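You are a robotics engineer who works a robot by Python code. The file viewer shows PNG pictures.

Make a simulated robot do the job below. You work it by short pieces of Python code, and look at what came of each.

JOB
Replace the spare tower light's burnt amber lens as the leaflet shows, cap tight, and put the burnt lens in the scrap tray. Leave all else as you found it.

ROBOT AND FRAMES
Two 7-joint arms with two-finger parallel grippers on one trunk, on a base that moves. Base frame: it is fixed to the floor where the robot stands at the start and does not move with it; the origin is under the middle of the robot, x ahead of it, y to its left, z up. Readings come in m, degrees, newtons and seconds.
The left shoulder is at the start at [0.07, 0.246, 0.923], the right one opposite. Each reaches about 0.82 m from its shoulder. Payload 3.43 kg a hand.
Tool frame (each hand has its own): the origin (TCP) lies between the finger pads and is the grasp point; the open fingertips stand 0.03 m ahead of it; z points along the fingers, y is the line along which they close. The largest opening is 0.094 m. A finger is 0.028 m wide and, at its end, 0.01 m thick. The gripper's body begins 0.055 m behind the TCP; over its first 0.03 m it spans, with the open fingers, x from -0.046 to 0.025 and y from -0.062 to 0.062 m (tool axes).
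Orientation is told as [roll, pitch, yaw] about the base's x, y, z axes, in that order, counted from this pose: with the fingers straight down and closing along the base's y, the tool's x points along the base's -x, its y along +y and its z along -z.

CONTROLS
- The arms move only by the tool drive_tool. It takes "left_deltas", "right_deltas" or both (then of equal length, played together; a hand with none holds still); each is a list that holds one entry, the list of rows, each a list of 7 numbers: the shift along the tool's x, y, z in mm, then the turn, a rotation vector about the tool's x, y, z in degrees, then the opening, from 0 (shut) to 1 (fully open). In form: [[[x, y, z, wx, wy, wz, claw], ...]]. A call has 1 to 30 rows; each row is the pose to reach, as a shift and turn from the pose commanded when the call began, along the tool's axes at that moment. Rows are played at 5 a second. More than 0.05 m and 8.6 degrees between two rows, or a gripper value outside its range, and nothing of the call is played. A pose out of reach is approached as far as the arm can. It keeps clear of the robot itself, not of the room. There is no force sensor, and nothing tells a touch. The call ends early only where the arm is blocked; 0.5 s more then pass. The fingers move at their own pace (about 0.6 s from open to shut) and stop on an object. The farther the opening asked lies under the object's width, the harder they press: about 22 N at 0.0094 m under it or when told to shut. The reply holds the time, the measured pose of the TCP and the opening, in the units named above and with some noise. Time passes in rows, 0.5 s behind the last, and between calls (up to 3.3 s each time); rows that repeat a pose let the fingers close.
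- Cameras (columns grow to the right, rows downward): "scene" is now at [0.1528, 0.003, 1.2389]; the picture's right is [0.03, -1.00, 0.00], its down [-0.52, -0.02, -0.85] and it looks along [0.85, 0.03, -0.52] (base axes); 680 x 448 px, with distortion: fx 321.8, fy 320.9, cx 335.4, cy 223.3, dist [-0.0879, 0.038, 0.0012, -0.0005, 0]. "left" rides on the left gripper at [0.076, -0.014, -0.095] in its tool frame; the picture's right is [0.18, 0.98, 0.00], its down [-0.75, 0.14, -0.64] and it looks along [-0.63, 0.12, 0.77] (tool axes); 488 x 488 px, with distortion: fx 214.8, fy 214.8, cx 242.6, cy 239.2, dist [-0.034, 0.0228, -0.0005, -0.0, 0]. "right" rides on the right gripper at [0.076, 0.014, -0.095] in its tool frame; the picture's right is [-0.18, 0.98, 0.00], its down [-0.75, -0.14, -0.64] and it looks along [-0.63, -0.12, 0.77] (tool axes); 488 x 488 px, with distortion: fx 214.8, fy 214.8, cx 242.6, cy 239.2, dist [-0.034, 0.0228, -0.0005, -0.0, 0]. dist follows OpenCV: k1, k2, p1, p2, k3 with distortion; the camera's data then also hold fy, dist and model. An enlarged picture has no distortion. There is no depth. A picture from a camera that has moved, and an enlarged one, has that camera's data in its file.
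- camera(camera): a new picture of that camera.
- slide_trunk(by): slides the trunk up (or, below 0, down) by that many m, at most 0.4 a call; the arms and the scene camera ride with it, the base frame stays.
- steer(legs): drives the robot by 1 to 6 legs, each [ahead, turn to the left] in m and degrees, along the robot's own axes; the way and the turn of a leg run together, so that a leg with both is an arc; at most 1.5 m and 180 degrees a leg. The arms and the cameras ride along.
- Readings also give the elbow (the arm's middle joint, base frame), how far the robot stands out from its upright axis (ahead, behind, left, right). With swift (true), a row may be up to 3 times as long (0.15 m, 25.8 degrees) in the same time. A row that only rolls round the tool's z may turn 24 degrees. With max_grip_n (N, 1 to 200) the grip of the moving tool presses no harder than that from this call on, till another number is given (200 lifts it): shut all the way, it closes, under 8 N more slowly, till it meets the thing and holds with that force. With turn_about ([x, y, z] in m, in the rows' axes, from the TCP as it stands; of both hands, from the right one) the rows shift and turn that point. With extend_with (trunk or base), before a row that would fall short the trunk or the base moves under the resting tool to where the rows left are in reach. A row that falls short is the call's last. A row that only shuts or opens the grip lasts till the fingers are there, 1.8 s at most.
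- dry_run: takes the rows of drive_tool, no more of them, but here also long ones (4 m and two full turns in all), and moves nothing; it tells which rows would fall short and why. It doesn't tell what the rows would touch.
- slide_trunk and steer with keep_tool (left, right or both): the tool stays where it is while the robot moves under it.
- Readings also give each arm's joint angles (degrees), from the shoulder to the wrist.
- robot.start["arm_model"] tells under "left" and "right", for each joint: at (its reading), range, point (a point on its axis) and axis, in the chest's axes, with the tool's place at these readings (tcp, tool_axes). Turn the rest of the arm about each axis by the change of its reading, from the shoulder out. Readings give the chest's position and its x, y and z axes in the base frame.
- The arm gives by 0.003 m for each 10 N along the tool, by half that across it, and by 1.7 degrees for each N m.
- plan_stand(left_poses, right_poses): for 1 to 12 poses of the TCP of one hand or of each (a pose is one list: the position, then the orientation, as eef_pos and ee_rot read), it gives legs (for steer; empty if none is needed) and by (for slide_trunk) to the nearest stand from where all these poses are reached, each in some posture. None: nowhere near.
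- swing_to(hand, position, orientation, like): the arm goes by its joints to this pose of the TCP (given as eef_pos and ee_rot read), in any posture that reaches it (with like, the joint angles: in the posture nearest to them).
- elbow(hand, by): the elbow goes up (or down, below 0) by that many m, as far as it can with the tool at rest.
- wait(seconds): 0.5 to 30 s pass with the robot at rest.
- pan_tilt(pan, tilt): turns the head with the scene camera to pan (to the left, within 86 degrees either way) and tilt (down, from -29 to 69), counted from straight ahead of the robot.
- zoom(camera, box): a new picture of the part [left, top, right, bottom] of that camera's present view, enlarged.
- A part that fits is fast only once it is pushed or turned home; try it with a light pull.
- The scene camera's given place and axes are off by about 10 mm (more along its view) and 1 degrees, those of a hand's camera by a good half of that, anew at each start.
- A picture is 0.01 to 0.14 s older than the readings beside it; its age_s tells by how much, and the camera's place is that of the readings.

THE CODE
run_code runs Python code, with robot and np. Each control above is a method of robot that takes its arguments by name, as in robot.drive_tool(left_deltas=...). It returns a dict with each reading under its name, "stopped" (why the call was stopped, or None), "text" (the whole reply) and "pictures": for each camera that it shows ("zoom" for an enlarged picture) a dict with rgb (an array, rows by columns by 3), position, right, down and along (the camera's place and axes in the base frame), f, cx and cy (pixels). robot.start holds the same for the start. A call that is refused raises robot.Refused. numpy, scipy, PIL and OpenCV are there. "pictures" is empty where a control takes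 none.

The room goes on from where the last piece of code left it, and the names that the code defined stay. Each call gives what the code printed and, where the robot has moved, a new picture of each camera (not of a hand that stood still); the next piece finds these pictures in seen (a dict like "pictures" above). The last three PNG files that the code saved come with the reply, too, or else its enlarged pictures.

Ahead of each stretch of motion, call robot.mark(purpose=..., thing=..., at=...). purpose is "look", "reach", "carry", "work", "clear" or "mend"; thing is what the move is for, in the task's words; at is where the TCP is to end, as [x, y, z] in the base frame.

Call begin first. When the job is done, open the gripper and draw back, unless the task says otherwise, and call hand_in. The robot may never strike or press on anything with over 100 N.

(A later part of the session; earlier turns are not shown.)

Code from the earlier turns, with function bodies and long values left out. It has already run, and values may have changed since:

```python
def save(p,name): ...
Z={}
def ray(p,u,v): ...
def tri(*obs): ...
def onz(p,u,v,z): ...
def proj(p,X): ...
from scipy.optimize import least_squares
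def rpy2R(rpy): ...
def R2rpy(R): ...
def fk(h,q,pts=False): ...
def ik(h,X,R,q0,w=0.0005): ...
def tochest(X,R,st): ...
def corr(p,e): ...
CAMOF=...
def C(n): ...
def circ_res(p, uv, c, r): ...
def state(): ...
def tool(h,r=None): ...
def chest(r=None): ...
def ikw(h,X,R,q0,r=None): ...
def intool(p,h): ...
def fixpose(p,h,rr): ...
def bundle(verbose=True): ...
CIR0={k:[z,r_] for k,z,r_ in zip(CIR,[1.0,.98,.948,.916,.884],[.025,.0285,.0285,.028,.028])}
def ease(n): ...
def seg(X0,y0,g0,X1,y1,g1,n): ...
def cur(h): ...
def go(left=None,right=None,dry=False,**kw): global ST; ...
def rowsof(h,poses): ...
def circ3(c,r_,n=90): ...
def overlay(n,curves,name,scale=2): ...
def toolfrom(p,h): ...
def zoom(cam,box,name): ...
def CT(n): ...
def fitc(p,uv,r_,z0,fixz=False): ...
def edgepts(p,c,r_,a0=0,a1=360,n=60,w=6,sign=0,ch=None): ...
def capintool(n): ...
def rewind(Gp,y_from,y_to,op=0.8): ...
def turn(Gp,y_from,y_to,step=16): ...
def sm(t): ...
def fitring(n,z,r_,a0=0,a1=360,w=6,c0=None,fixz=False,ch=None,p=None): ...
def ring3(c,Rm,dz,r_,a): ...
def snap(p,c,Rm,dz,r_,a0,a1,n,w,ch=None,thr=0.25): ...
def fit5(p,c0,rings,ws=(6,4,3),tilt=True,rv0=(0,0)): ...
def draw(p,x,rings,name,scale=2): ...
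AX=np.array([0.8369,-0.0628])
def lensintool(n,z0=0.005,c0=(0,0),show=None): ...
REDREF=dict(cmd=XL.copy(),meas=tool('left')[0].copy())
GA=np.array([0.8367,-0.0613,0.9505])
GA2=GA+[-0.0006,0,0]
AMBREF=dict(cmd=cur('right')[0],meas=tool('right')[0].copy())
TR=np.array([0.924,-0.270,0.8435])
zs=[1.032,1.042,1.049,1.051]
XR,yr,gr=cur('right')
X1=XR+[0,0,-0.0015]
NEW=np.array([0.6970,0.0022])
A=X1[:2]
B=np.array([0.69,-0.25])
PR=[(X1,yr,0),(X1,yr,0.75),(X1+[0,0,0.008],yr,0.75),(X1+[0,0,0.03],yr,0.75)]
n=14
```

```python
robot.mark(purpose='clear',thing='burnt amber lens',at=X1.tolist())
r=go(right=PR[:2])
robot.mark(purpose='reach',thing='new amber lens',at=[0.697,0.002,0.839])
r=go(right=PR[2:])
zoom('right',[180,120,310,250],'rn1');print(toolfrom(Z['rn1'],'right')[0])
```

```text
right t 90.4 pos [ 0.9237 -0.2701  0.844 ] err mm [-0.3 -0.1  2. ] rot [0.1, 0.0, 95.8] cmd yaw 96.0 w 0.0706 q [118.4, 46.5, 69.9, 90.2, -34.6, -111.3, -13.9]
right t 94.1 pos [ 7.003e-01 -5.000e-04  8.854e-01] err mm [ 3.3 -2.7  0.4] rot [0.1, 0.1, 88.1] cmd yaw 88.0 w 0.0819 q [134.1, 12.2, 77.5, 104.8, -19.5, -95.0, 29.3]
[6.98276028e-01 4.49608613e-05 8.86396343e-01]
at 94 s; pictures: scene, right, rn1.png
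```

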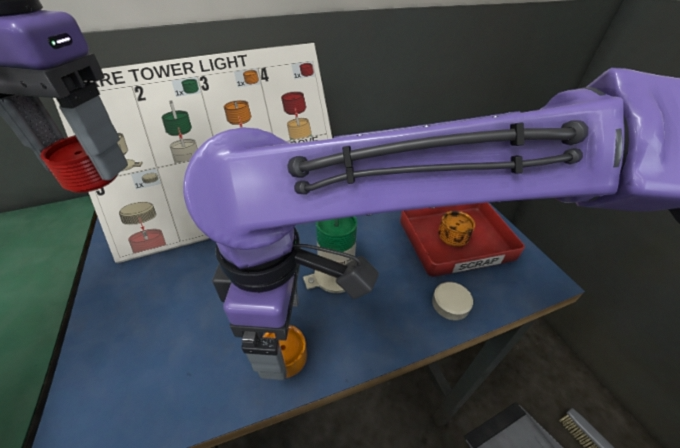

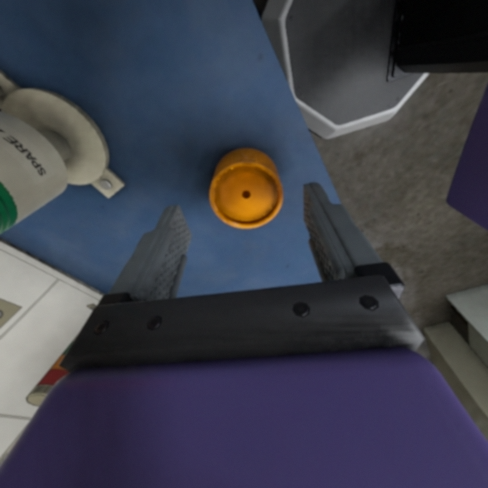

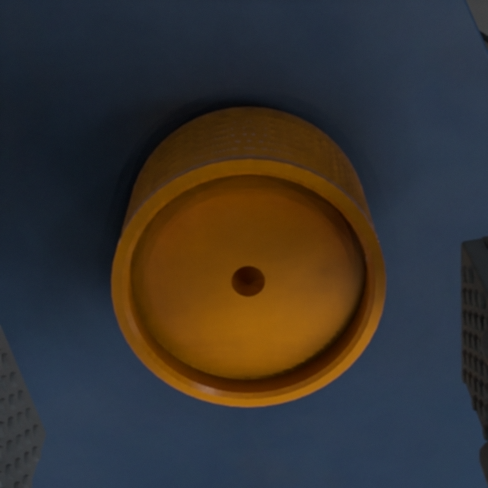

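```python
p=C('rn1');Xp,Rp=toolfrom(Z['rn1'],'right')
uv=[(248,159),(160,189),(111,283),(150,368),(248,407),(345,371),(386,283),(335,186)]
c,e=fitc(p,uv,0.028,0.835);print(c,e, 'rel',((c-Xp)*1000).round(1))
x,e,k=fit5(p,c,[(0,0.028,-20,200,60),(0,0.028,230,310,20)],ws=(3,2),tilt=False);print(x.round(4),e,k,'rel',((x[:3]-Xp)*1000).round(1))
print('hole',((onz(p,248,281,x[2]-0.0055)-Xp)*1000).round(1))
# reference: burnt lens in the hand
print('burnt in tool',fitc(CT('ra3'),[(236,241),(118,335),(238,433),(356,335),(160,405),(320,405),(160,264),(315,264)],0.028,0.005))
REL=x[:3]-Xp
```

```text
[0.69576145 0.00110498 0.83616928] 0.5355695986881568 rel [ -2.5   1.1 -50.2]
[0.6959 0.001  0.8362 0.     0.    ] 0.2169915993007442 [60, 20] rel [ -2.4   1.  -50.2]
hole [ -2.6   0.5 -55.7]
burnt in tool (array([-0.00098496, -0.00022821,  0.00522841]), np.float64(1.284808279481048))
at 94 s; pictures: none, as the robot has not moved
```

```python
XR,yr,gr=cur('right')
GN=np.array([0.6952,0.0025,0.840])
PR=[(XR+(GN-XR)*sm(k/5),yr,gr+(0.76-gr)*k/5) for k in range(1,6)]+[(GN,yr,0.76),(GN,yr,0)]
r=go(right=PR)
zoom('right',[150,100,340,290],'rn2');print(toolfrom(Z['rn2'],'right')[0])
p=CT('rn2')
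x,e,k=fit5(p,[-0.0005,0,0.005],[(0,0.028,115,245,40),(0,0.028,-55,55,30)],ws=(5,3,2),tilt=False);print((x*1000).round(1),e,k)
draw(p,x,[(0,0.028,0,360,80),(0.0055,0.00375,0,360,16),(0.032,0.028,-70,70,30)],'ov.png')
```

```text
right t 96.4 pos [0.6978 0.0033 0.8419] err mm [2.6 0.8 1.9] rot [0.2, 0.2, 88.1] cmd yaw 88.0 w 0.0553 q [130.5, 10.7, 75.2, 108.0, -26.4, -88.7, 29.6]
[0.69484739 0.00412063 0.84036329]
[-0.2  0.   6.1 -0.  -0. ] 0.5378937264558348 [1, 17]
at 96 s; pictures: scene, right, rn2.png, ov.png
```

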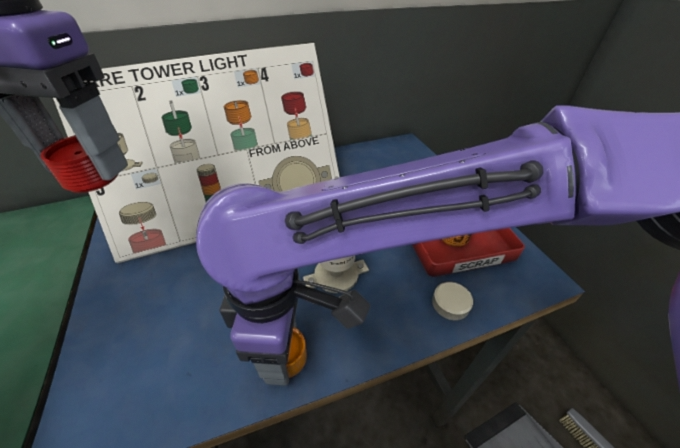

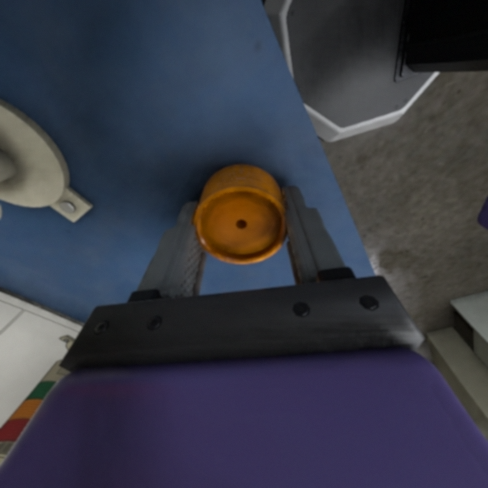

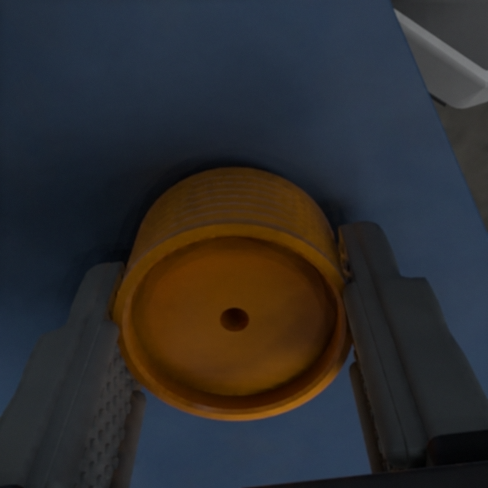

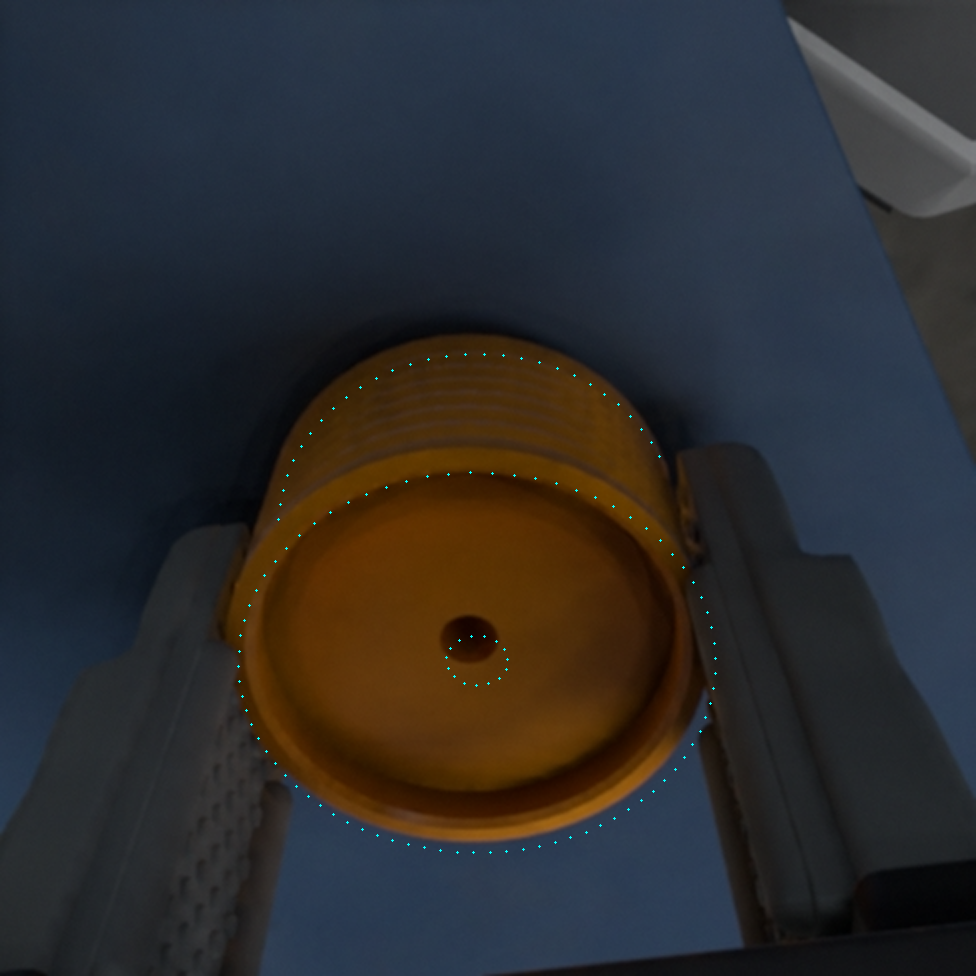

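```python
uv=[(234,224),(160,247),(113,310),(150,391),(236,420),(320,392),(352,335),(312,245)]
c,e=fitc(p,uv,0.028,0.005);print(c,e)
x,e,k=fit5(p,c,[(0,0.028,115,245,40),(0,0.028,-55,55,30)],ws=(3,2),tilt=False);print((x*1000).round(1),e,k)
NEWT=x[:3].copy()
R88=rpy2R([0,0,88]);d=R88@(NEWT-np.array([-0.001,-0.0002,0.0052]));print('lens offset vs burnt, world',d*1000)
XR,yr,gr=cur('right')
UP=np.r_[AMBREF['cmd'][:2]-d[:2],1.037];print(UP)
n=14;PR=[]
for k in range(1,n+1):
    b=sm((k-4)/9);z=XR[2]+(1.05-XR[2])*sm(k/9)-0.013*sm((k-11)/3)
    PR.append((np.r_[XR[:2]+(UP[:2]-XR[:2])*b,z],88,0))
print([(np.linalg.norm(a[0][:2]-AX).round(3),a[0][2].round(3)) for a in PR])
go(right=PR,dry=True)
robot.mark(purpose='carry',thing='new amber lens',at=UP.tolist())
r=go(right=PR)
zoom('right',[150,100,340,290],'rn3');print(toolfrom(Z['rn3'],'right')[0])
zoom('scene',[290,135,390,255],'sn3')
zoom('left',[0,130,135,265],'ln3')
```

```text
[ 0.0026503  -0.00031326  0.00576041] 1.4459383893514917
[ 3.  -0.4  5.3 -0.  -0. ] 0.26094986628426653 [40, 30]
lens offset vs burnt, world [ 0.01139192 -3.99475673 -0.08652708]
[ 0.83608861 -0.05730524  1.037     ]
[(np.float64(0.156), np.float64(0.847)), (np.float64(0.156), np.float64(0.867)), (np.float64(0.156), np.float64(0.894)), (np.float64(0.156), np.float64(0.928)), (np.float64(0.151), np.float64(0.962)), (np.float64(0.137), np.float64(0.996)), (np.float64(0.116), np.float64(1.023)), (np.float64(0.092), np.float64(1.043)), (np.float64(0.067), np.float64(1.05)), (np.float64(0.043), np.float64(1.05)), (np.float64(0.023), np.float64(1.05)), (np.float64(0.009), np.float64(1.047)), (np.float64(0.006), np.float64(1.04)), (np.float64(0.006), np.float64(1.037))]
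every row is in reach
right t 99.6 pos [ 0.8383 -0.0588  1.0395] err mm [ 2.2 -1.5  2.5] rot [0.2, 0.1, 88.1] cmd yaw 88 w 0.0552 q [137.4, 10.7, 74.2, 66.9, 2.5, -130.7, 19.5]
[ 0.83608331 -0.05875301  1.03907227]
at 100 s; pictures: scene, right, rn3.png, sn3.png, ln3.png
```

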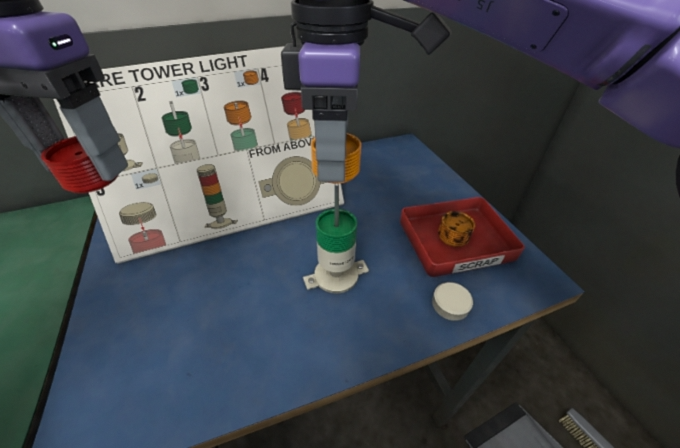

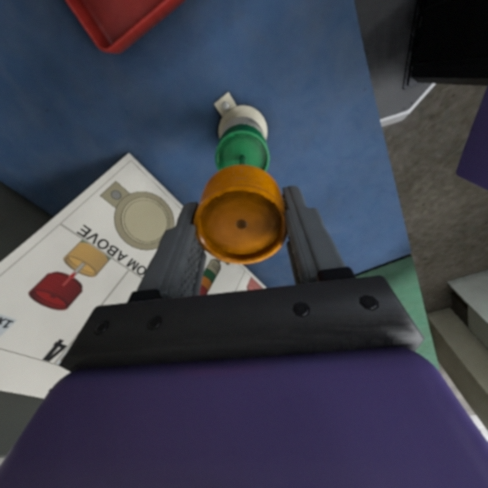

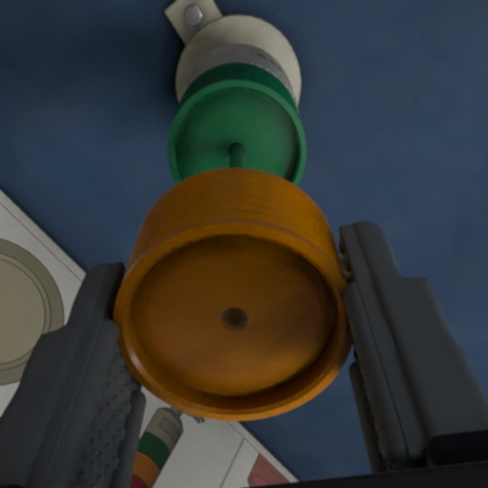

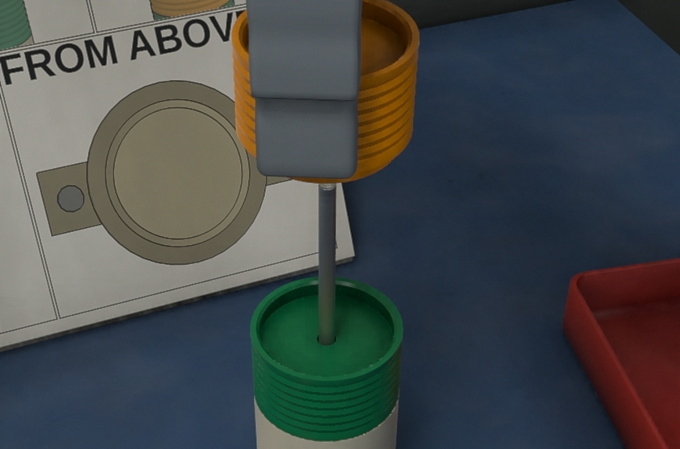

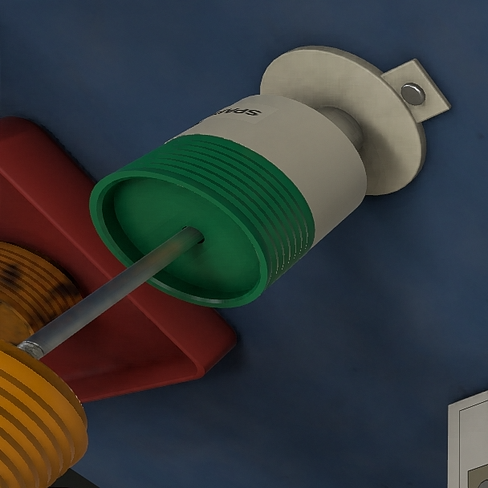

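```python
def align(n,lensT,ring_z,c0,rings,r_=0.028):
    p=C(n);h=CAMOF[n];Xp,Rp=toolfrom(Z[n],h)
    x,e,k=fit5(p,[*c0,ring_z],rings,ws=(4,3,2),tilt=False)
    hole=Xp+Rp@(np.array(lensT)+[0,0,0.036])
    print(n,'tower',x[:3].round(4),round(e,2),k,'hole',hole.round(4),'tower-hole mm',((x[:2]-hole[:2])*1000).round(2));return x,hole
for n,lt,uv in (('ra3',[-0.001,-0.0002,0.0052],[(240,100),(168,170),(312,170),(185,120),(295,120)]),('rn3',NEWT,[(237,80),(168,147),(307,147),(185,100),(290,100)])):
    c,e=fitc(C(n),uv,0.028,0.915);print(c.round(4))
    x,hole=align(n,lt,c[2],c[:2],[(0,0.028,-20,20,14),(0,0.028,160,200,14),(0,0.028,230,310,24)])
    draw(C(n),x,[(0,0.028,0,360,60),(-0.032,0.028,200,340,30)],'ov_'+n+'.png')
print('rod base',onz(C('ra3'),239.5,172,0.9105).round(4),onz(C('rn3'),237,152,0.9105).round(4))
```

```text
[ 0.8361 -0.0623  0.9115]
ra3 tower [ 0.8365 -0.0622  0.9139] 0.02 [10, 14, 24] hole [ 0.837  -0.0612  0.9836] tower-hole mm [-0.52 -0.99]
[ 0.8353 -0.0621  0.9131]
rn3 tower [ 0.8358 -0.0617  0.9134] 0.13 [12, 14, 24] hole [ 0.8361 -0.0618  0.9978] tower-hole mm [-0.33  0.04]
rod base [ 0.8362 -0.0628  0.9105] [ 0.8355 -0.062   0.9105]
at 100 s; pictures: ov_ra3.png, ov_rn3.png
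```

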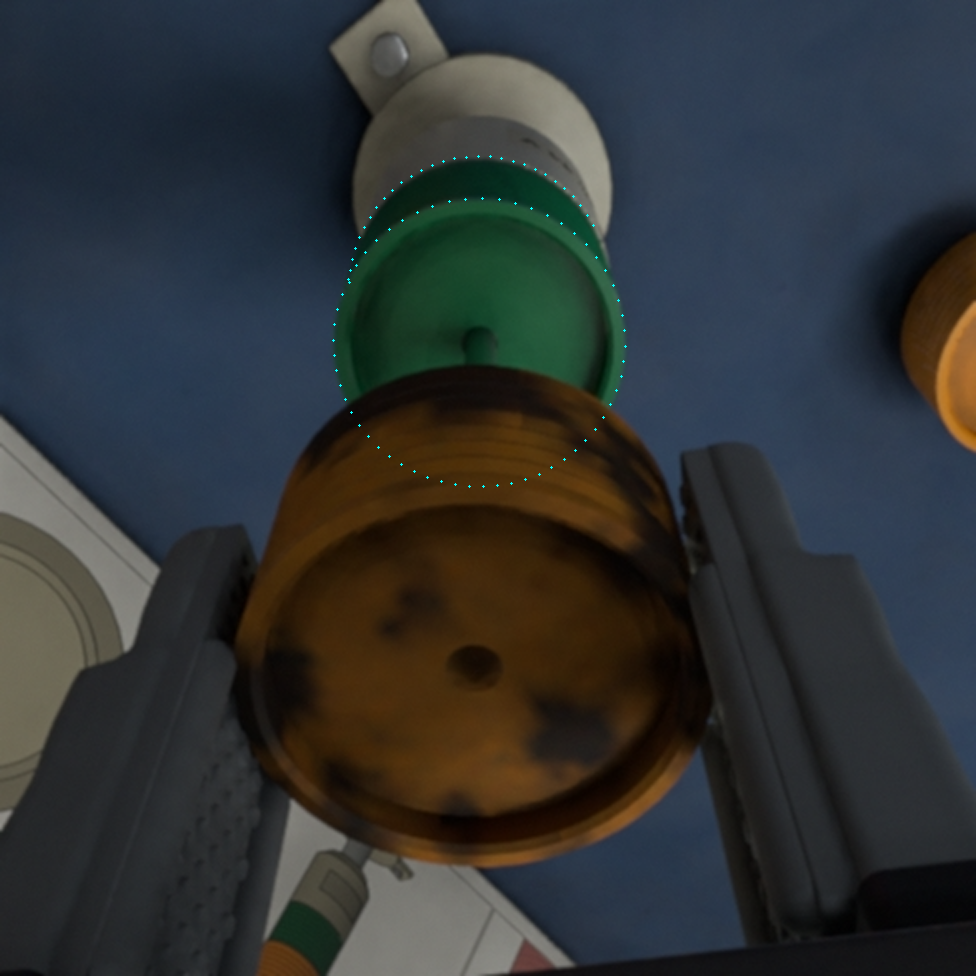

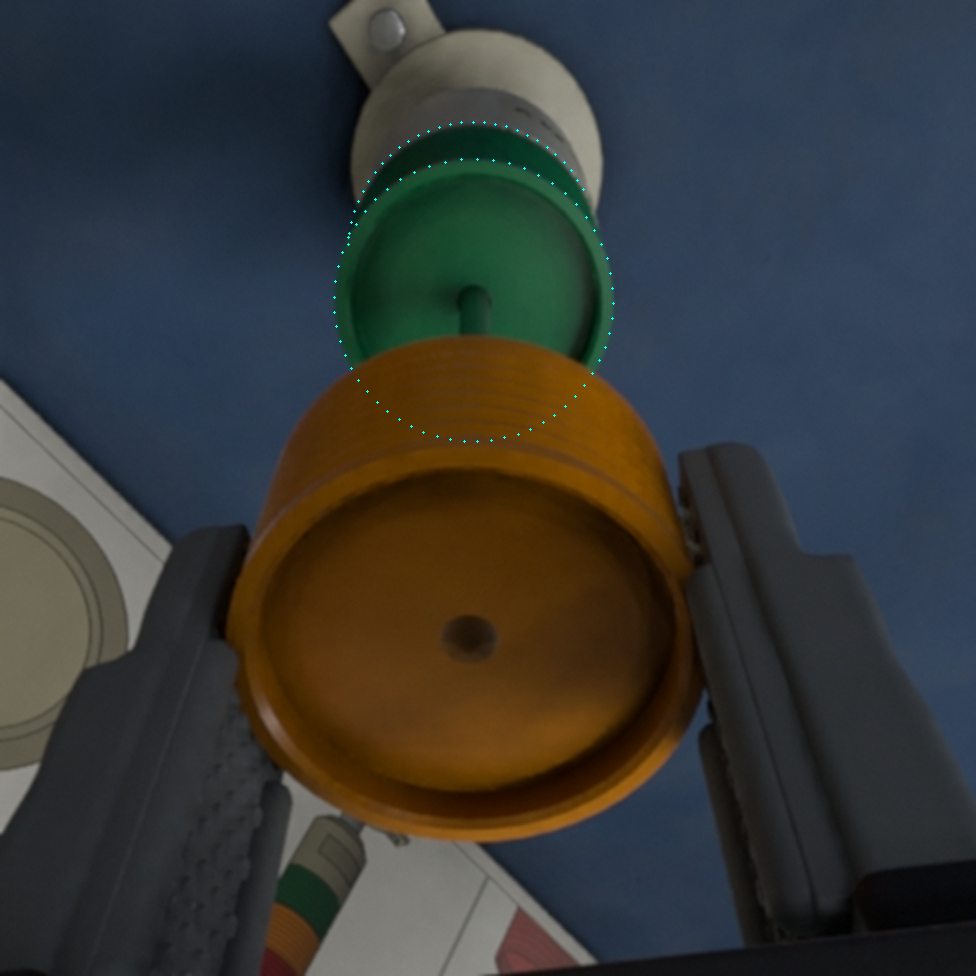

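```python
XR,yr,gr=cur('right')
X1=XR+[-0.0002,-0.0003,0]
robot.mark(purpose='work',thing='new amber lens',at=[X1[0],X1[1],0.951])
r=go(right=[(X1+[0,0,-dz],88,0) for dz in (0.002,0.005,0.0075,0.010,0.012,0.014)])
zoom('right',[150,100,340,290],'rn4');print(toolfrom(Z['rn4'],'right')[0])
x,e,k=fit5(CT('rn4'),NEWT,[(0,0.028,115,245,40),(0,0.028,-55,55,30)],ws=(3,2),tilt=False);print((x*1000).round(1),e,k)
zoom('scene',[290,135,390,255],'sn4')
```

```text
right t 101.2 pos [ 0.8378 -0.0589  1.0248] err mm [ 1.9 -1.3  1.8] rot [0.2, 0.2, 88.2] cmd yaw 88 w 0.0552 q [135.6, 12.3, 75.5, 70.1, -1.0, -128.4, 19.7]
[ 0.83503621 -0.05838635  1.02407556]
[ 3.1 -0.3  5.2 -0.  -0. ] 0.4131940148588818 [40, 28]
at 101 s; pictures: scene, right, rn4.png, sn4.png
```

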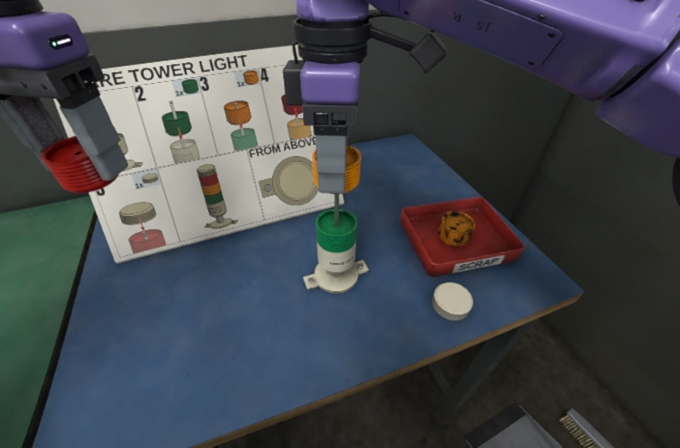

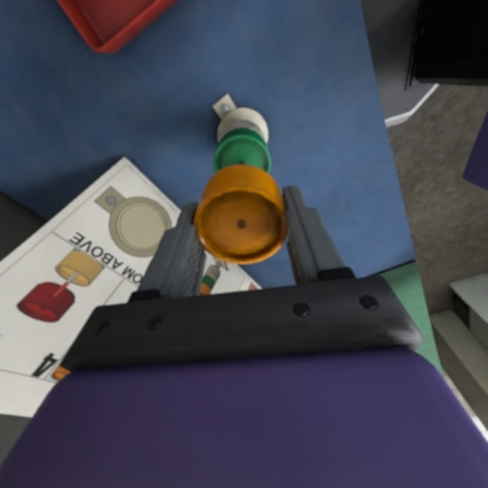

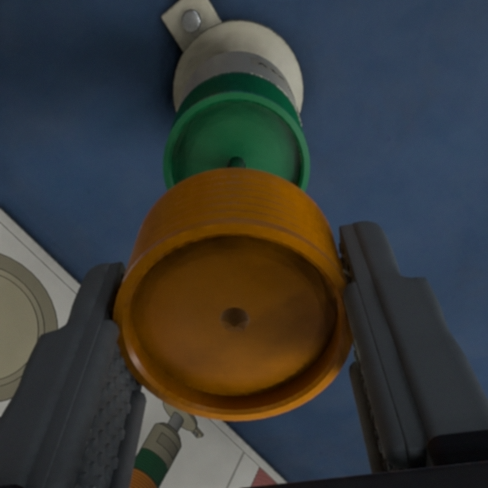

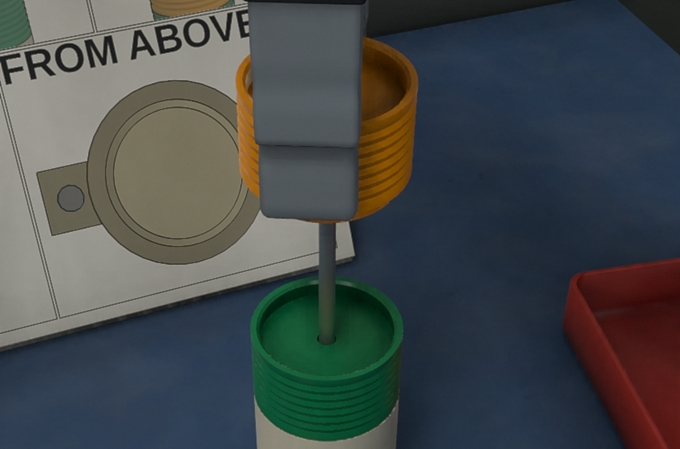

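```python
XR,yr,gr=cur('right')
zs=[1.018,1.010,1.000,0.990,0.980,0.970,0.962,0.957,0.953,0.950,0.9475]
r=go(right=[(np.r_[XR[:2],z],88,0) for z in zs])
zoom('right',[150,100,340,290],'rn5');print(toolfrom(Z['rn5'],'right')[0])
x,e,k=fit5(CT('rn5'),NEWT,[(0,0.028,115,245,40),(0,0.028,-55,55,30)],ws=(3,2),tilt=False);print((x*1000).round(1),e,k)
zoom('scene',[290,150,390,260],'sn5')
zoom('left',[0,130,135,265],'ln5')
```

```text
right t 103.6 pos [ 0.8363 -0.06    0.9516] err mm [ 0.4 -2.4  4.1] rot [0.1, 0.2, 88.2] cmd yaw 88 w 0.0553 q [129.7, 17.0, 75.7, 82.3, -13.9, -115.9, 17.4]
[ 0.83561765 -0.0574975   0.95170582]
[ 2.9 -0.4  5.4 -0.  -0. ] 0.2585361132913364 [36, 28]
at 104 s; pictures: scene, right, rn5.png, sn5.png, ln5.png
```

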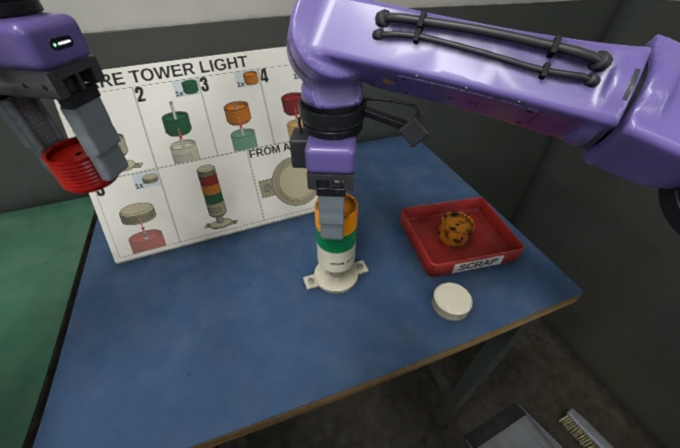

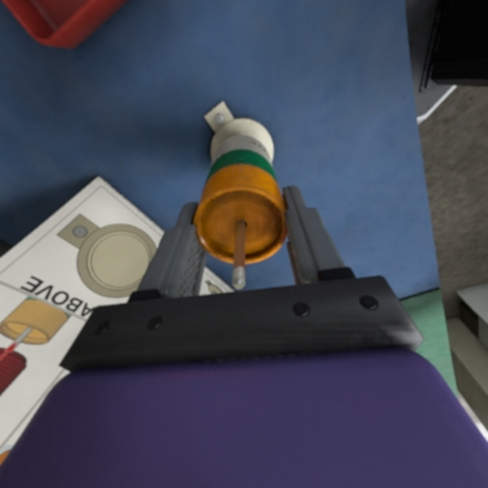

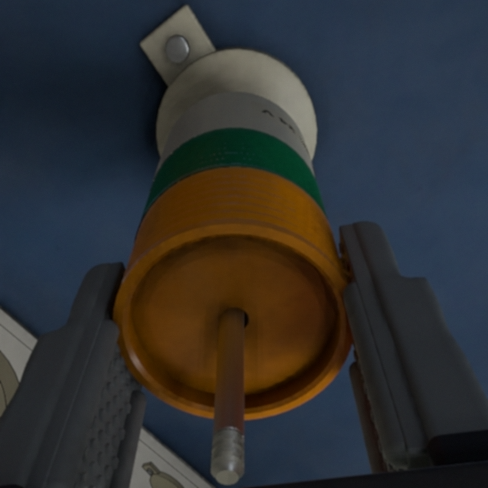

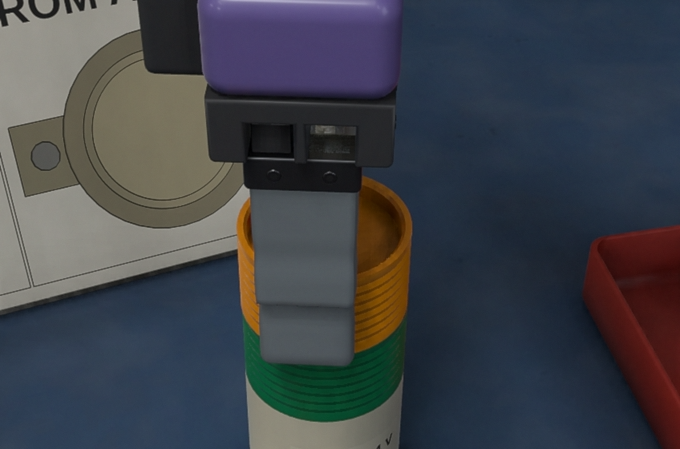

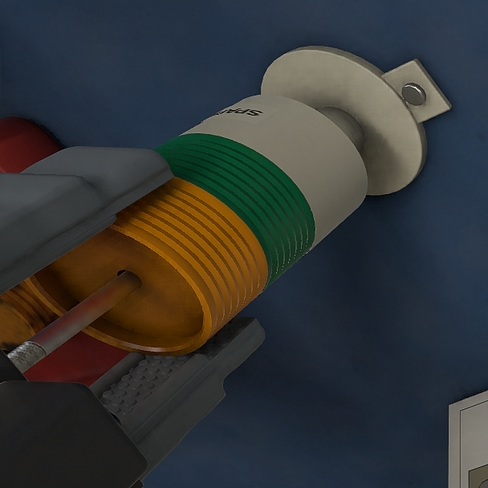

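```python
XR,yr,gr=cur('right');XL,yl,_=cur('left')
X1=np.r_[XR[:2],0.950]
robot.mark(purpose='clear',thing='new amber lens',at=X1.tolist())
r=go(right=[(X1,88,0),(X1,88,0.82)])
CAPUP=np.array([0.7872,-0.2352,0.885]);RUP=np.r_[REDREF['cmd'][:2],1.040]
PL=[];PR=[];n=17
for k in range(1,n+1):
    b=sm((k-1.5)/9);z=0.950+0.05*sm(k/4)-(1.0-CAPUP[2])*sm((k-6)/11)
    PR.append((np.r_[X1[:2]+(CAPUP[:2]-X1[:2])*b,z],88+102*np.clip((k-4)/13,0,1),0.82))
    d=sm((k-5)/11)
    PL.append((np.r_[XL[:2]+(RUP[:2]-XL[:2])*d,XL[2]+(RUP[2]-XL[2])*sm((k-10)/7)],yl,0))
for a,b in zip(PL,PR): print(a[0].round(3),round(a[1]),b[0].round(3),round(b[1]),np.linalg.norm(a[0][:2]-b[0][:2]).round(3),np.linalg.norm(AX-b[0][:2]).round(3))
go(left=PL,right=PR,dry=True)
```

```text
right t 104.4 pos [ 0.836  -0.0586  0.9495] err mm [ 0.1 -1.  -0.5] rot [0.1, 0.2, 88.2] cmd yaw 88 w 0.0773 q [129.6, 17.0, 75.7, 82.7, -14.2, -115.5, 17.4]
[0.78 0.19 1.07] -10 [ 0.836 -0.058  0.958] 88 0.254 0.005
[0.78 0.19 1.07] -10 [ 0.835 -0.059  0.975] 88 0.255 0.004
[0.78 0.19 1.07] -10 [ 0.832 -0.071  0.992] 88 0.266 0.009
[0.78 0.19 1.07] -10 [ 0.827 -0.091  1.   ] 88 0.285 0.03
[0.78 0.19 1.07] -10 [ 0.82  -0.117  1.   ] 96 0.31 0.057
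[0.781 0.184 1.07 ] -10 [ 0.812 -0.146  1.   ] 104 0.332 0.087
[0.785 0.168 1.07 ] -10 [ 0.804 -0.176  0.997] 112 0.344 0.118
[0.791 0.144 1.07 ] -10 [ 0.796 -0.202  0.99 ] 119 0.346 0.145
[0.797 0.115 1.07 ] -10 [ 0.791 -0.222  0.979] 127 0.337 0.166
[0.805 0.082 1.07 ] -10 [ 0.788 -0.234  0.965] 135 0.316 0.178
[0.813 0.047 1.068] -10 [ 0.787 -0.235  0.95 ] 143 0.284 0.179
[0.82  0.014 1.064] -10 [ 0.787 -0.235  0.935] 151 0.252 0.179
[ 0.827 -0.015  1.058] -10 [ 0.787 -0.235  0.92 ] 159 0.224 0.179
[ 0.833 -0.039  1.052] -10 [ 0.787 -0.235  0.906] 166 0.201 0.179
[ 0.836 -0.055  1.046] -10 [ 0.787 -0.235  0.895] 174 0.187 0.179
[ 0.838 -0.061  1.042] -10 [ 0.787 -0.235  0.888] 182 0.181 0.179
[ 0.838 -0.061  1.04 ] -10 [ 0.787 -0.235  0.885] 190 0.181 0.179
every row is in reach
at 104 s; pictures: scene, right
```

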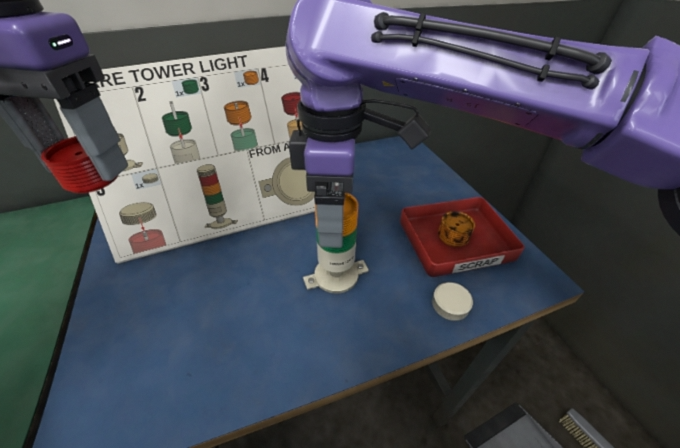

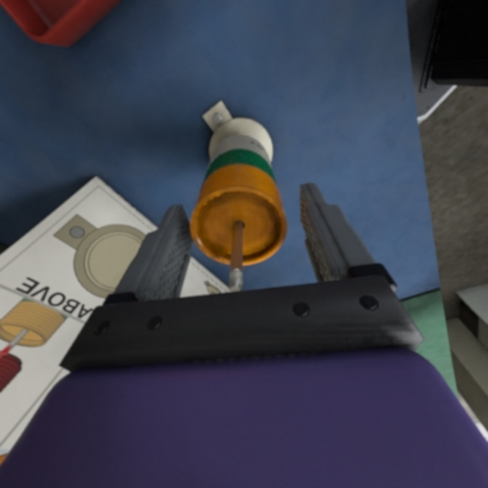

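```python
robot.mark(purpose='carry',thing='red lens',at=RUP.tolist())
r=go(left=PL,right=PR)
zoom('left',[150,120,340,310],'lr4');print(toolfrom(Z['lr4'],'left')[0])
zoom('scene',[290,125,390,255],'sr7')
zoom('right',[180,120,310,250],'rc1');print(toolfrom(Z['rc1'],'right')[0])
```

```text
left t 108.3 pos [ 0.8374 -0.062   1.0386] err mm [-0.4 -1.  -1.4] rot [0.1, 0.2, -9.8] cmd yaw -10 w 0.0555 q [135.4, 2.2, 76.1, 58.6, 3.3, -132.1, 89.9]
right t 108.3 pos [ 0.7886 -0.2358  0.887 ] err mm [ 1.4 -0.6  2. ] rot [0.1, -0.1, -170.1] cmd yaw 190.0 w 0.0773 q [103.2, 56.0, 102.5, 117.6, -20.6, -136.4, -68.2]
[ 0.8359518  -0.06282142  1.03893905]
[ 0.78908731 -0.23500428  0.88811044]
at 108 s; pictures: scene, right, left, lr4.png, sr7.png, rc1.png
```

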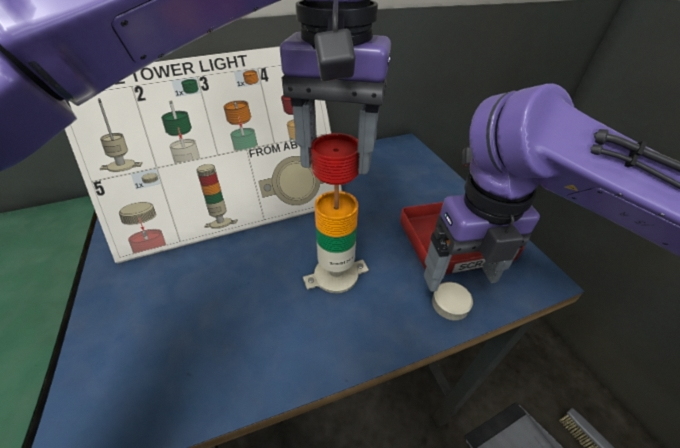

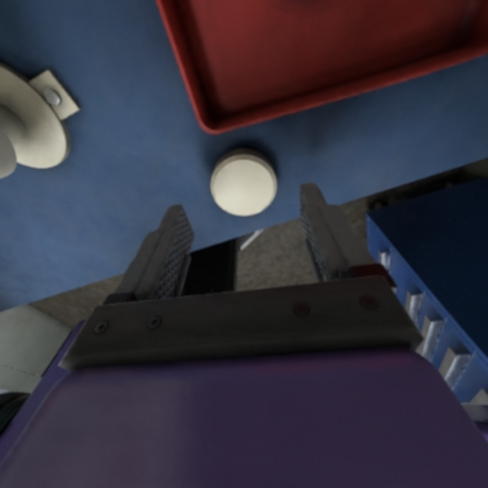

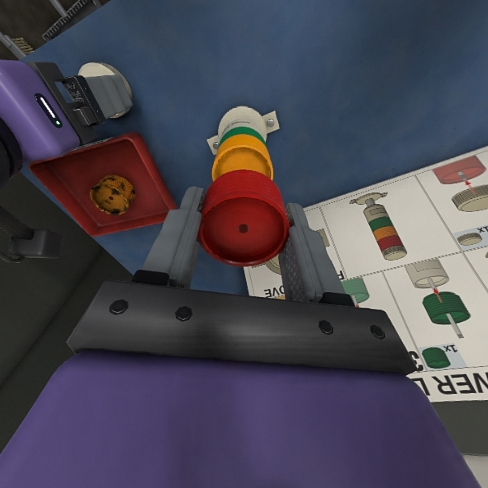

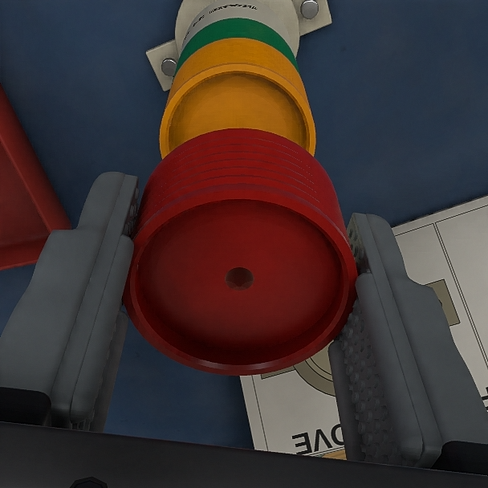

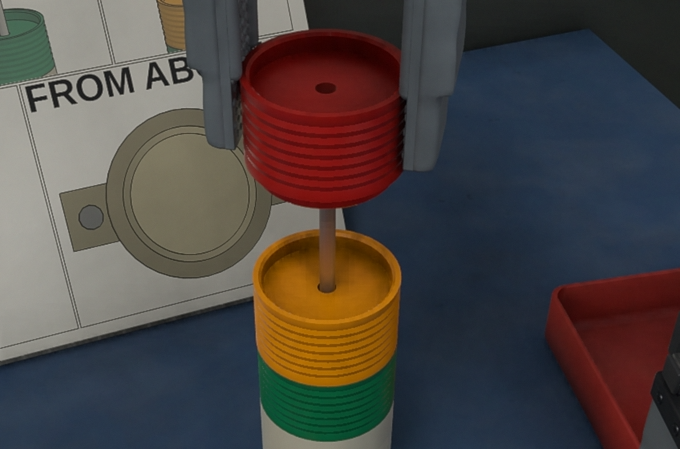

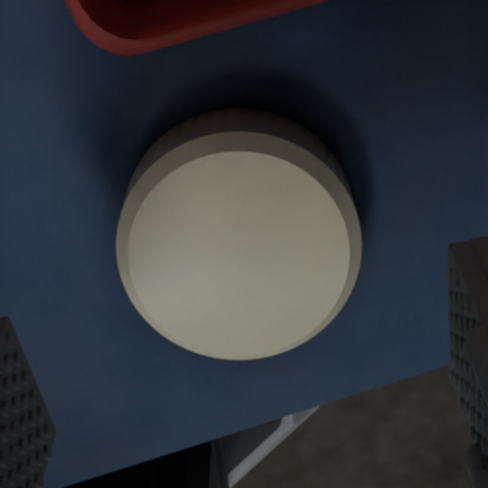

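```python
REDT=np.array([0.0001,0.0,0.0060])
for n in ('lr2','lr3','lr4'):
    Xp,Rp=toolfrom(Z[n],'left');hole=Xp+Rp@(REDT+[0,0,0.036])
    out=[]
    for kk in ('ambbot','grnbot'):
        c,e,k=fitring(n,CIR0[kk][0]-0.0015,0.028,a0=125,a1=215,c0=Xp[:2],w=6,fixz=True);out.append((((c[:2]-hole[:2])*1000).round(2).tolist(),e,k))
    print(n,hole.round(4),out)
p=C('rc1');Xp,Rp=toolfrom(Z['rc1'],'right')
uv=[(238,151),(160,183),(129,250),(160,322),(238,359),(320,318),(349,250),(315,181)]
c,e=fitc(p,uv,0.0249,0.819);print(c,e,((c-Xp)*1000).round(1))
x,e,k=fit5(p,c,[(0,0.0249,-110,130,60)],ws=(3,2),tilt=False);print(x.round(4),e,k,((x[:3]-Xp)*1000).round(1))
```

```text
Traceback (most recent call last):
  File "code67", line 7, in <module>
    c,e,k=fitring(n,CIR0[kk][0]-0.0015,0.028,a0=125,a1=215,c0=Xp[:2],w=6,fixz=True);out.append((((c[:2]-hole[:2])*1000).round(2).tolist(),e,k))
          ~~~~~~~^^^^^^^^^^^^^^^^^^^^^^^^^^^^^^^^^^^^^^^^^^^^^^^^^^^^^^^^^^^^^^^^^^
  File "code40", line 6, in fitring
    uv=edgepts(p,c,r_,a0,a1,w=ww,ch=ch);c,e=fitc(p,uv,r_,z,fixz)
                                            ~~~~^^^^^^^^^^^^^^^^
  File "code26", line 4, in fitc
    P=np.array([onz(p,u,v,z0) for u,v in uv]);c0=np.r_[P[:,:2].mean(0),z0]
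                                                       ~^^^^^^
IndexError: too many indices for array: array is 1-dimensional, but 2 were indexed
at 108 s; pictures: none, as the robot has not moved
```

```python
def fitxy(p,c,r_,a0,a1,ws=(6,4,3),n=40):
    c=np.array(c,float)
    for w in ws:
        E=snap(p,c,np.eye(3),0,r_,a0,a1,n,w)
        s=least_squares(lambda q:circ_res(p,E[:,1:],[*q,c[2]],r_),c[:2],x_scale=.001,loss='soft_l1',f_scale=.5);c[:2]=s.x
    return c,round(float(np.median(np.abs(s.fun))),2),len(E)
for n in ('lr2','lr3','lr4'):
    Xp,Rp=toolfrom(Z[n],'left');hole=Xp+Rp@(REDT+[0,0,0.036])
    out=[]
    for kk in ('ambbot','grnbot'):
        c,e,k=fitxy(C(n),[*Xp[:2],CIR0[kk][0]-0.0015],0.028,125,215);out.append((((c[:2]-hole[:2])*1000).round(2).tolist(),e,k))
    print(n,hole.round(4),out)
p=C('rc1');Xp,Rp=toolfrom(Z['rc1'],'right')
uv=[(238,151),(160,183),(129,250),(160,322),(238,359),(320,318),(349,250),(315,181)]
c,e=fitc(p,uv,0.0249,0.819);print(c,e,((c-Xp)*1000).round(1))
x,e,k=fit5(p,c,[(0,0.0249,-110,130,60)],ws=(3,2),tilt=False);print(x.round(4),e,k,((x[:3]-Xp)*1000).round(1))
```

```text
lr2 [ 0.8377 -0.063   0.9418] [([0.21, 0.38], 0.01, 40), ([0.2, 0.37], 0.05, 39)]
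lr3 [ 0.8369 -0.0626  0.9718] [([0.65, -0.27], 0.03, 40), ([0.63, -0.37], 0.02, 40)]
lr4 [ 0.8357 -0.0628  0.9969] [([0.73, -0.55], 0.01, 40), ([1.0, -0.84], 0.0, 40)]
[ 0.78532025 -0.23574498  0.81613693] 2.000930579979562 [ -3.8  -0.7 -72. ]
[ 0.7863 -0.2357  0.8184 -0.     -0.    ] 0.005766691378959066 [60] [ -2.8  -0.7 -69.8]
at 108 s; pictures: none, as the robot has not moved
```

```python
XL,yl,_=cur('left');XR,yr,gr=cur('right')
X1=XL+[0.0004,-0.0008,0]
GC=np.array([XR[0]-0.0027,XR[1]-0.0006,0.8315])
PL=[(X1+[0,0,-dz],yl,0) for dz in (0.001,0.004,0.007,0.0095,0.012,0.0145)]
PR=[(XR+(GC-XR)*sm(k/6),yr,gr+(0.76-gr)*k/6) for k in range(1,7)]
robot.mark(purpose='work',thing='red lens',at=[X1[0],X1[1],0.984])
r=go(left=PL,right=PR)
zoom('left',[150,120,340,310],'lr5');print(toolfrom(Z['lr5'],'left')[0])
zoom('scene',[290,125,390,255],'sr8')
zoom('right',[150,120,340,300],'rc2');print(toolfrom(Z['rc2'],'right')[0])
x,e,k=fit5(CT('rc2'),[0,0,0.0145],[(0,0.0249,-150,150,70)],ws=(10,5,3),tilt=False);print((x*1000).round(1),e,k)
for n in ('rg4','rg1'):
    x,e,k=fit5(CT(n),[0,0,0.0145],[(0,0.0249,-150,150,70)],ws=(10,5,3),tilt=False);print(n,(x*1000).round(1),e,k)
```

```text
left t 110.2 pos [ 0.8379 -0.0631  1.0239] err mm [-0.3 -1.3 -1.6] rot [0.0, 0.2, -9.8] cmd yaw -10 w 0.0555 q [134.7, 3.1, 75.9, 61.2, 0.8, -129.1, 88.8]
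right t 110.2 pos [ 0.7851 -0.2368  0.8312] err mm [ 0.6 -1.  -0.3] rot [0.1, -0.2, -170.0] cmd yaw 190.0 w 0.0716 q [93.4, 58.6, 104.3, 122.8, -31.6, -130.3, -71.9]
[ 0.83730487 -0.06247434  1.02420376]
[ 0.78415741 -0.23749357  0.83179803]
[ 2.  -1.1 14.   0.  -0. ] 0.2925810525839734 [64]
rg4 [-0.8 -0.2 15.3  0.  -0. ] 0.3945702337922213 [64]
rg1 [-0.5  0.5 11.5 -0.   0. ] 0.6606223998729568 [52]
at 110 s; pictures: scene, right, left, lr5.png, sr8.png, rc2.png
```

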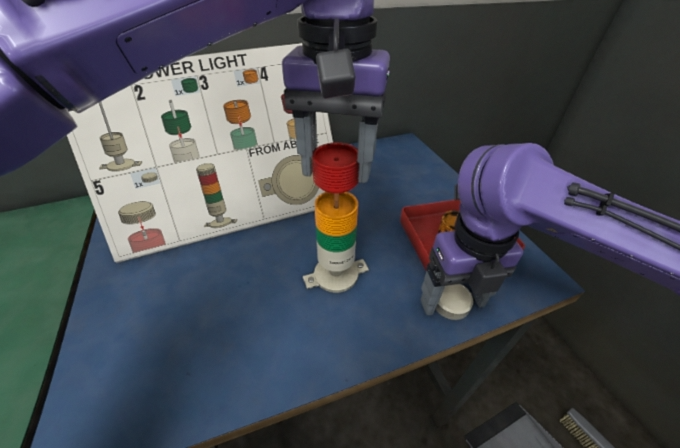

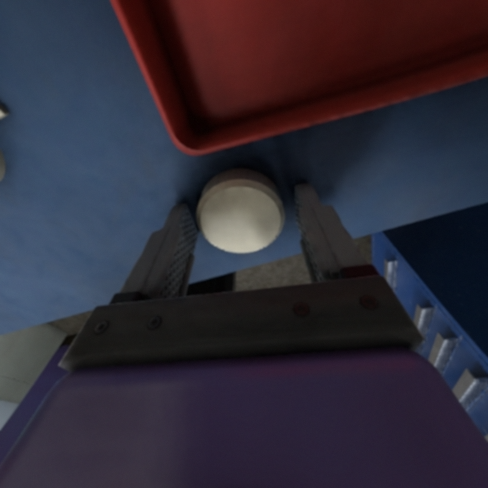

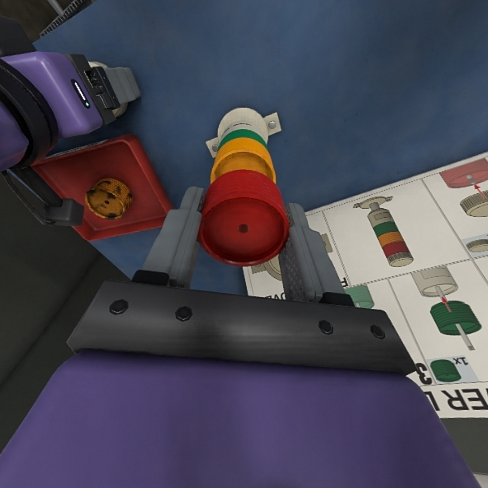

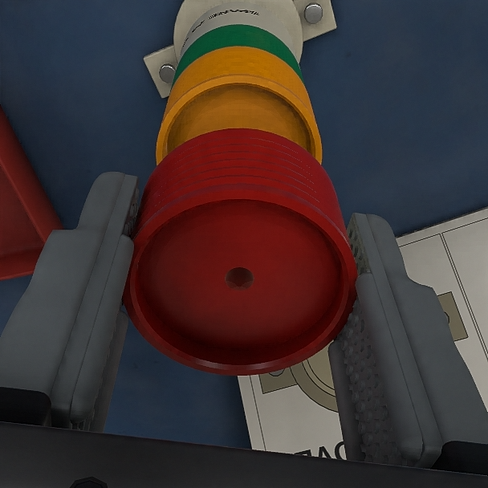

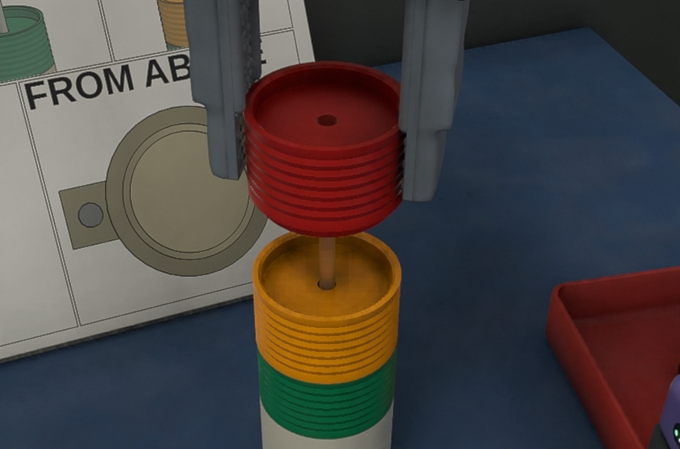

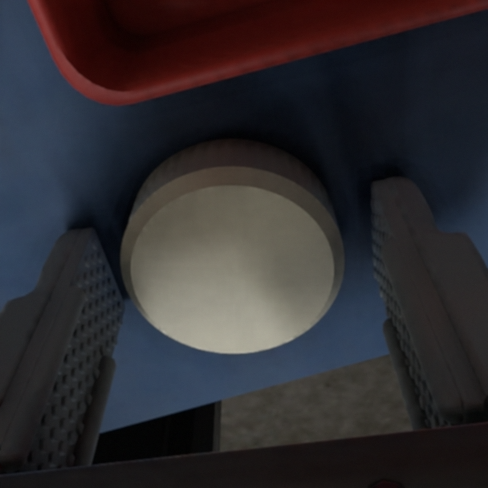

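```python
XL,yl,_=cur('left');XR,yr,gr=cur('right')
GC=XR+[0.0021,0.0012,0.0003]
zs=[1.020,1.012,1.003,0.996,0.991,0.987,0.9835,0.9815]
PL=[(np.r_[XL[:2],z],yl,0) for z in zs]
r=go(left=PL,right=[(GC,yr,gr)])
zoom('left',[150,120,340,310],'lr6');print(toolfrom(Z['lr6'],'left')[0])
zoom('scene',[290,140,390,250],'sr9')
zoom('right',[150,120,340,300],'rc3');print(toolfrom(Z['rc3'],'right')[0])
x,e,k=fit5(CT('rc3'),[0.0005,0,0.014],[(0,0.0249,-150,150,70)],ws=(8,5,3),tilt=False);print((x*1000).round(1),e,k)
```

```text
left t 112.2 pos [ 0.8372 -0.0626  0.9844] err mm [-1.  -0.8  2.9] rot [0.0, 0.2, -9.8] cmd yaw -10 w 0.0555 q [130.7, 6.5, 77.1, 69.6, -8.0, -121.1, 87.7]
right t 112.2 pos [ 0.7855 -0.2364  0.8329] err mm [-1.1 -1.8  1.1] rot [0.1, -0.2, -170.0] cmd yaw 190.0 w 0.0716 q [91.0, 58.2, 106.3, 122.7, -32.0, -131.4, -71.0]
[ 0.83723707 -0.0624365   0.983807  ]
[ 0.78455256 -0.23519756  0.83232114]
[ 1.2 -0.2 14.8  0.  -0. ] 0.4017288583115556 [65]
at 112 s; pictures: scene, left, lr6.png, sr9.png, rc3.png
```

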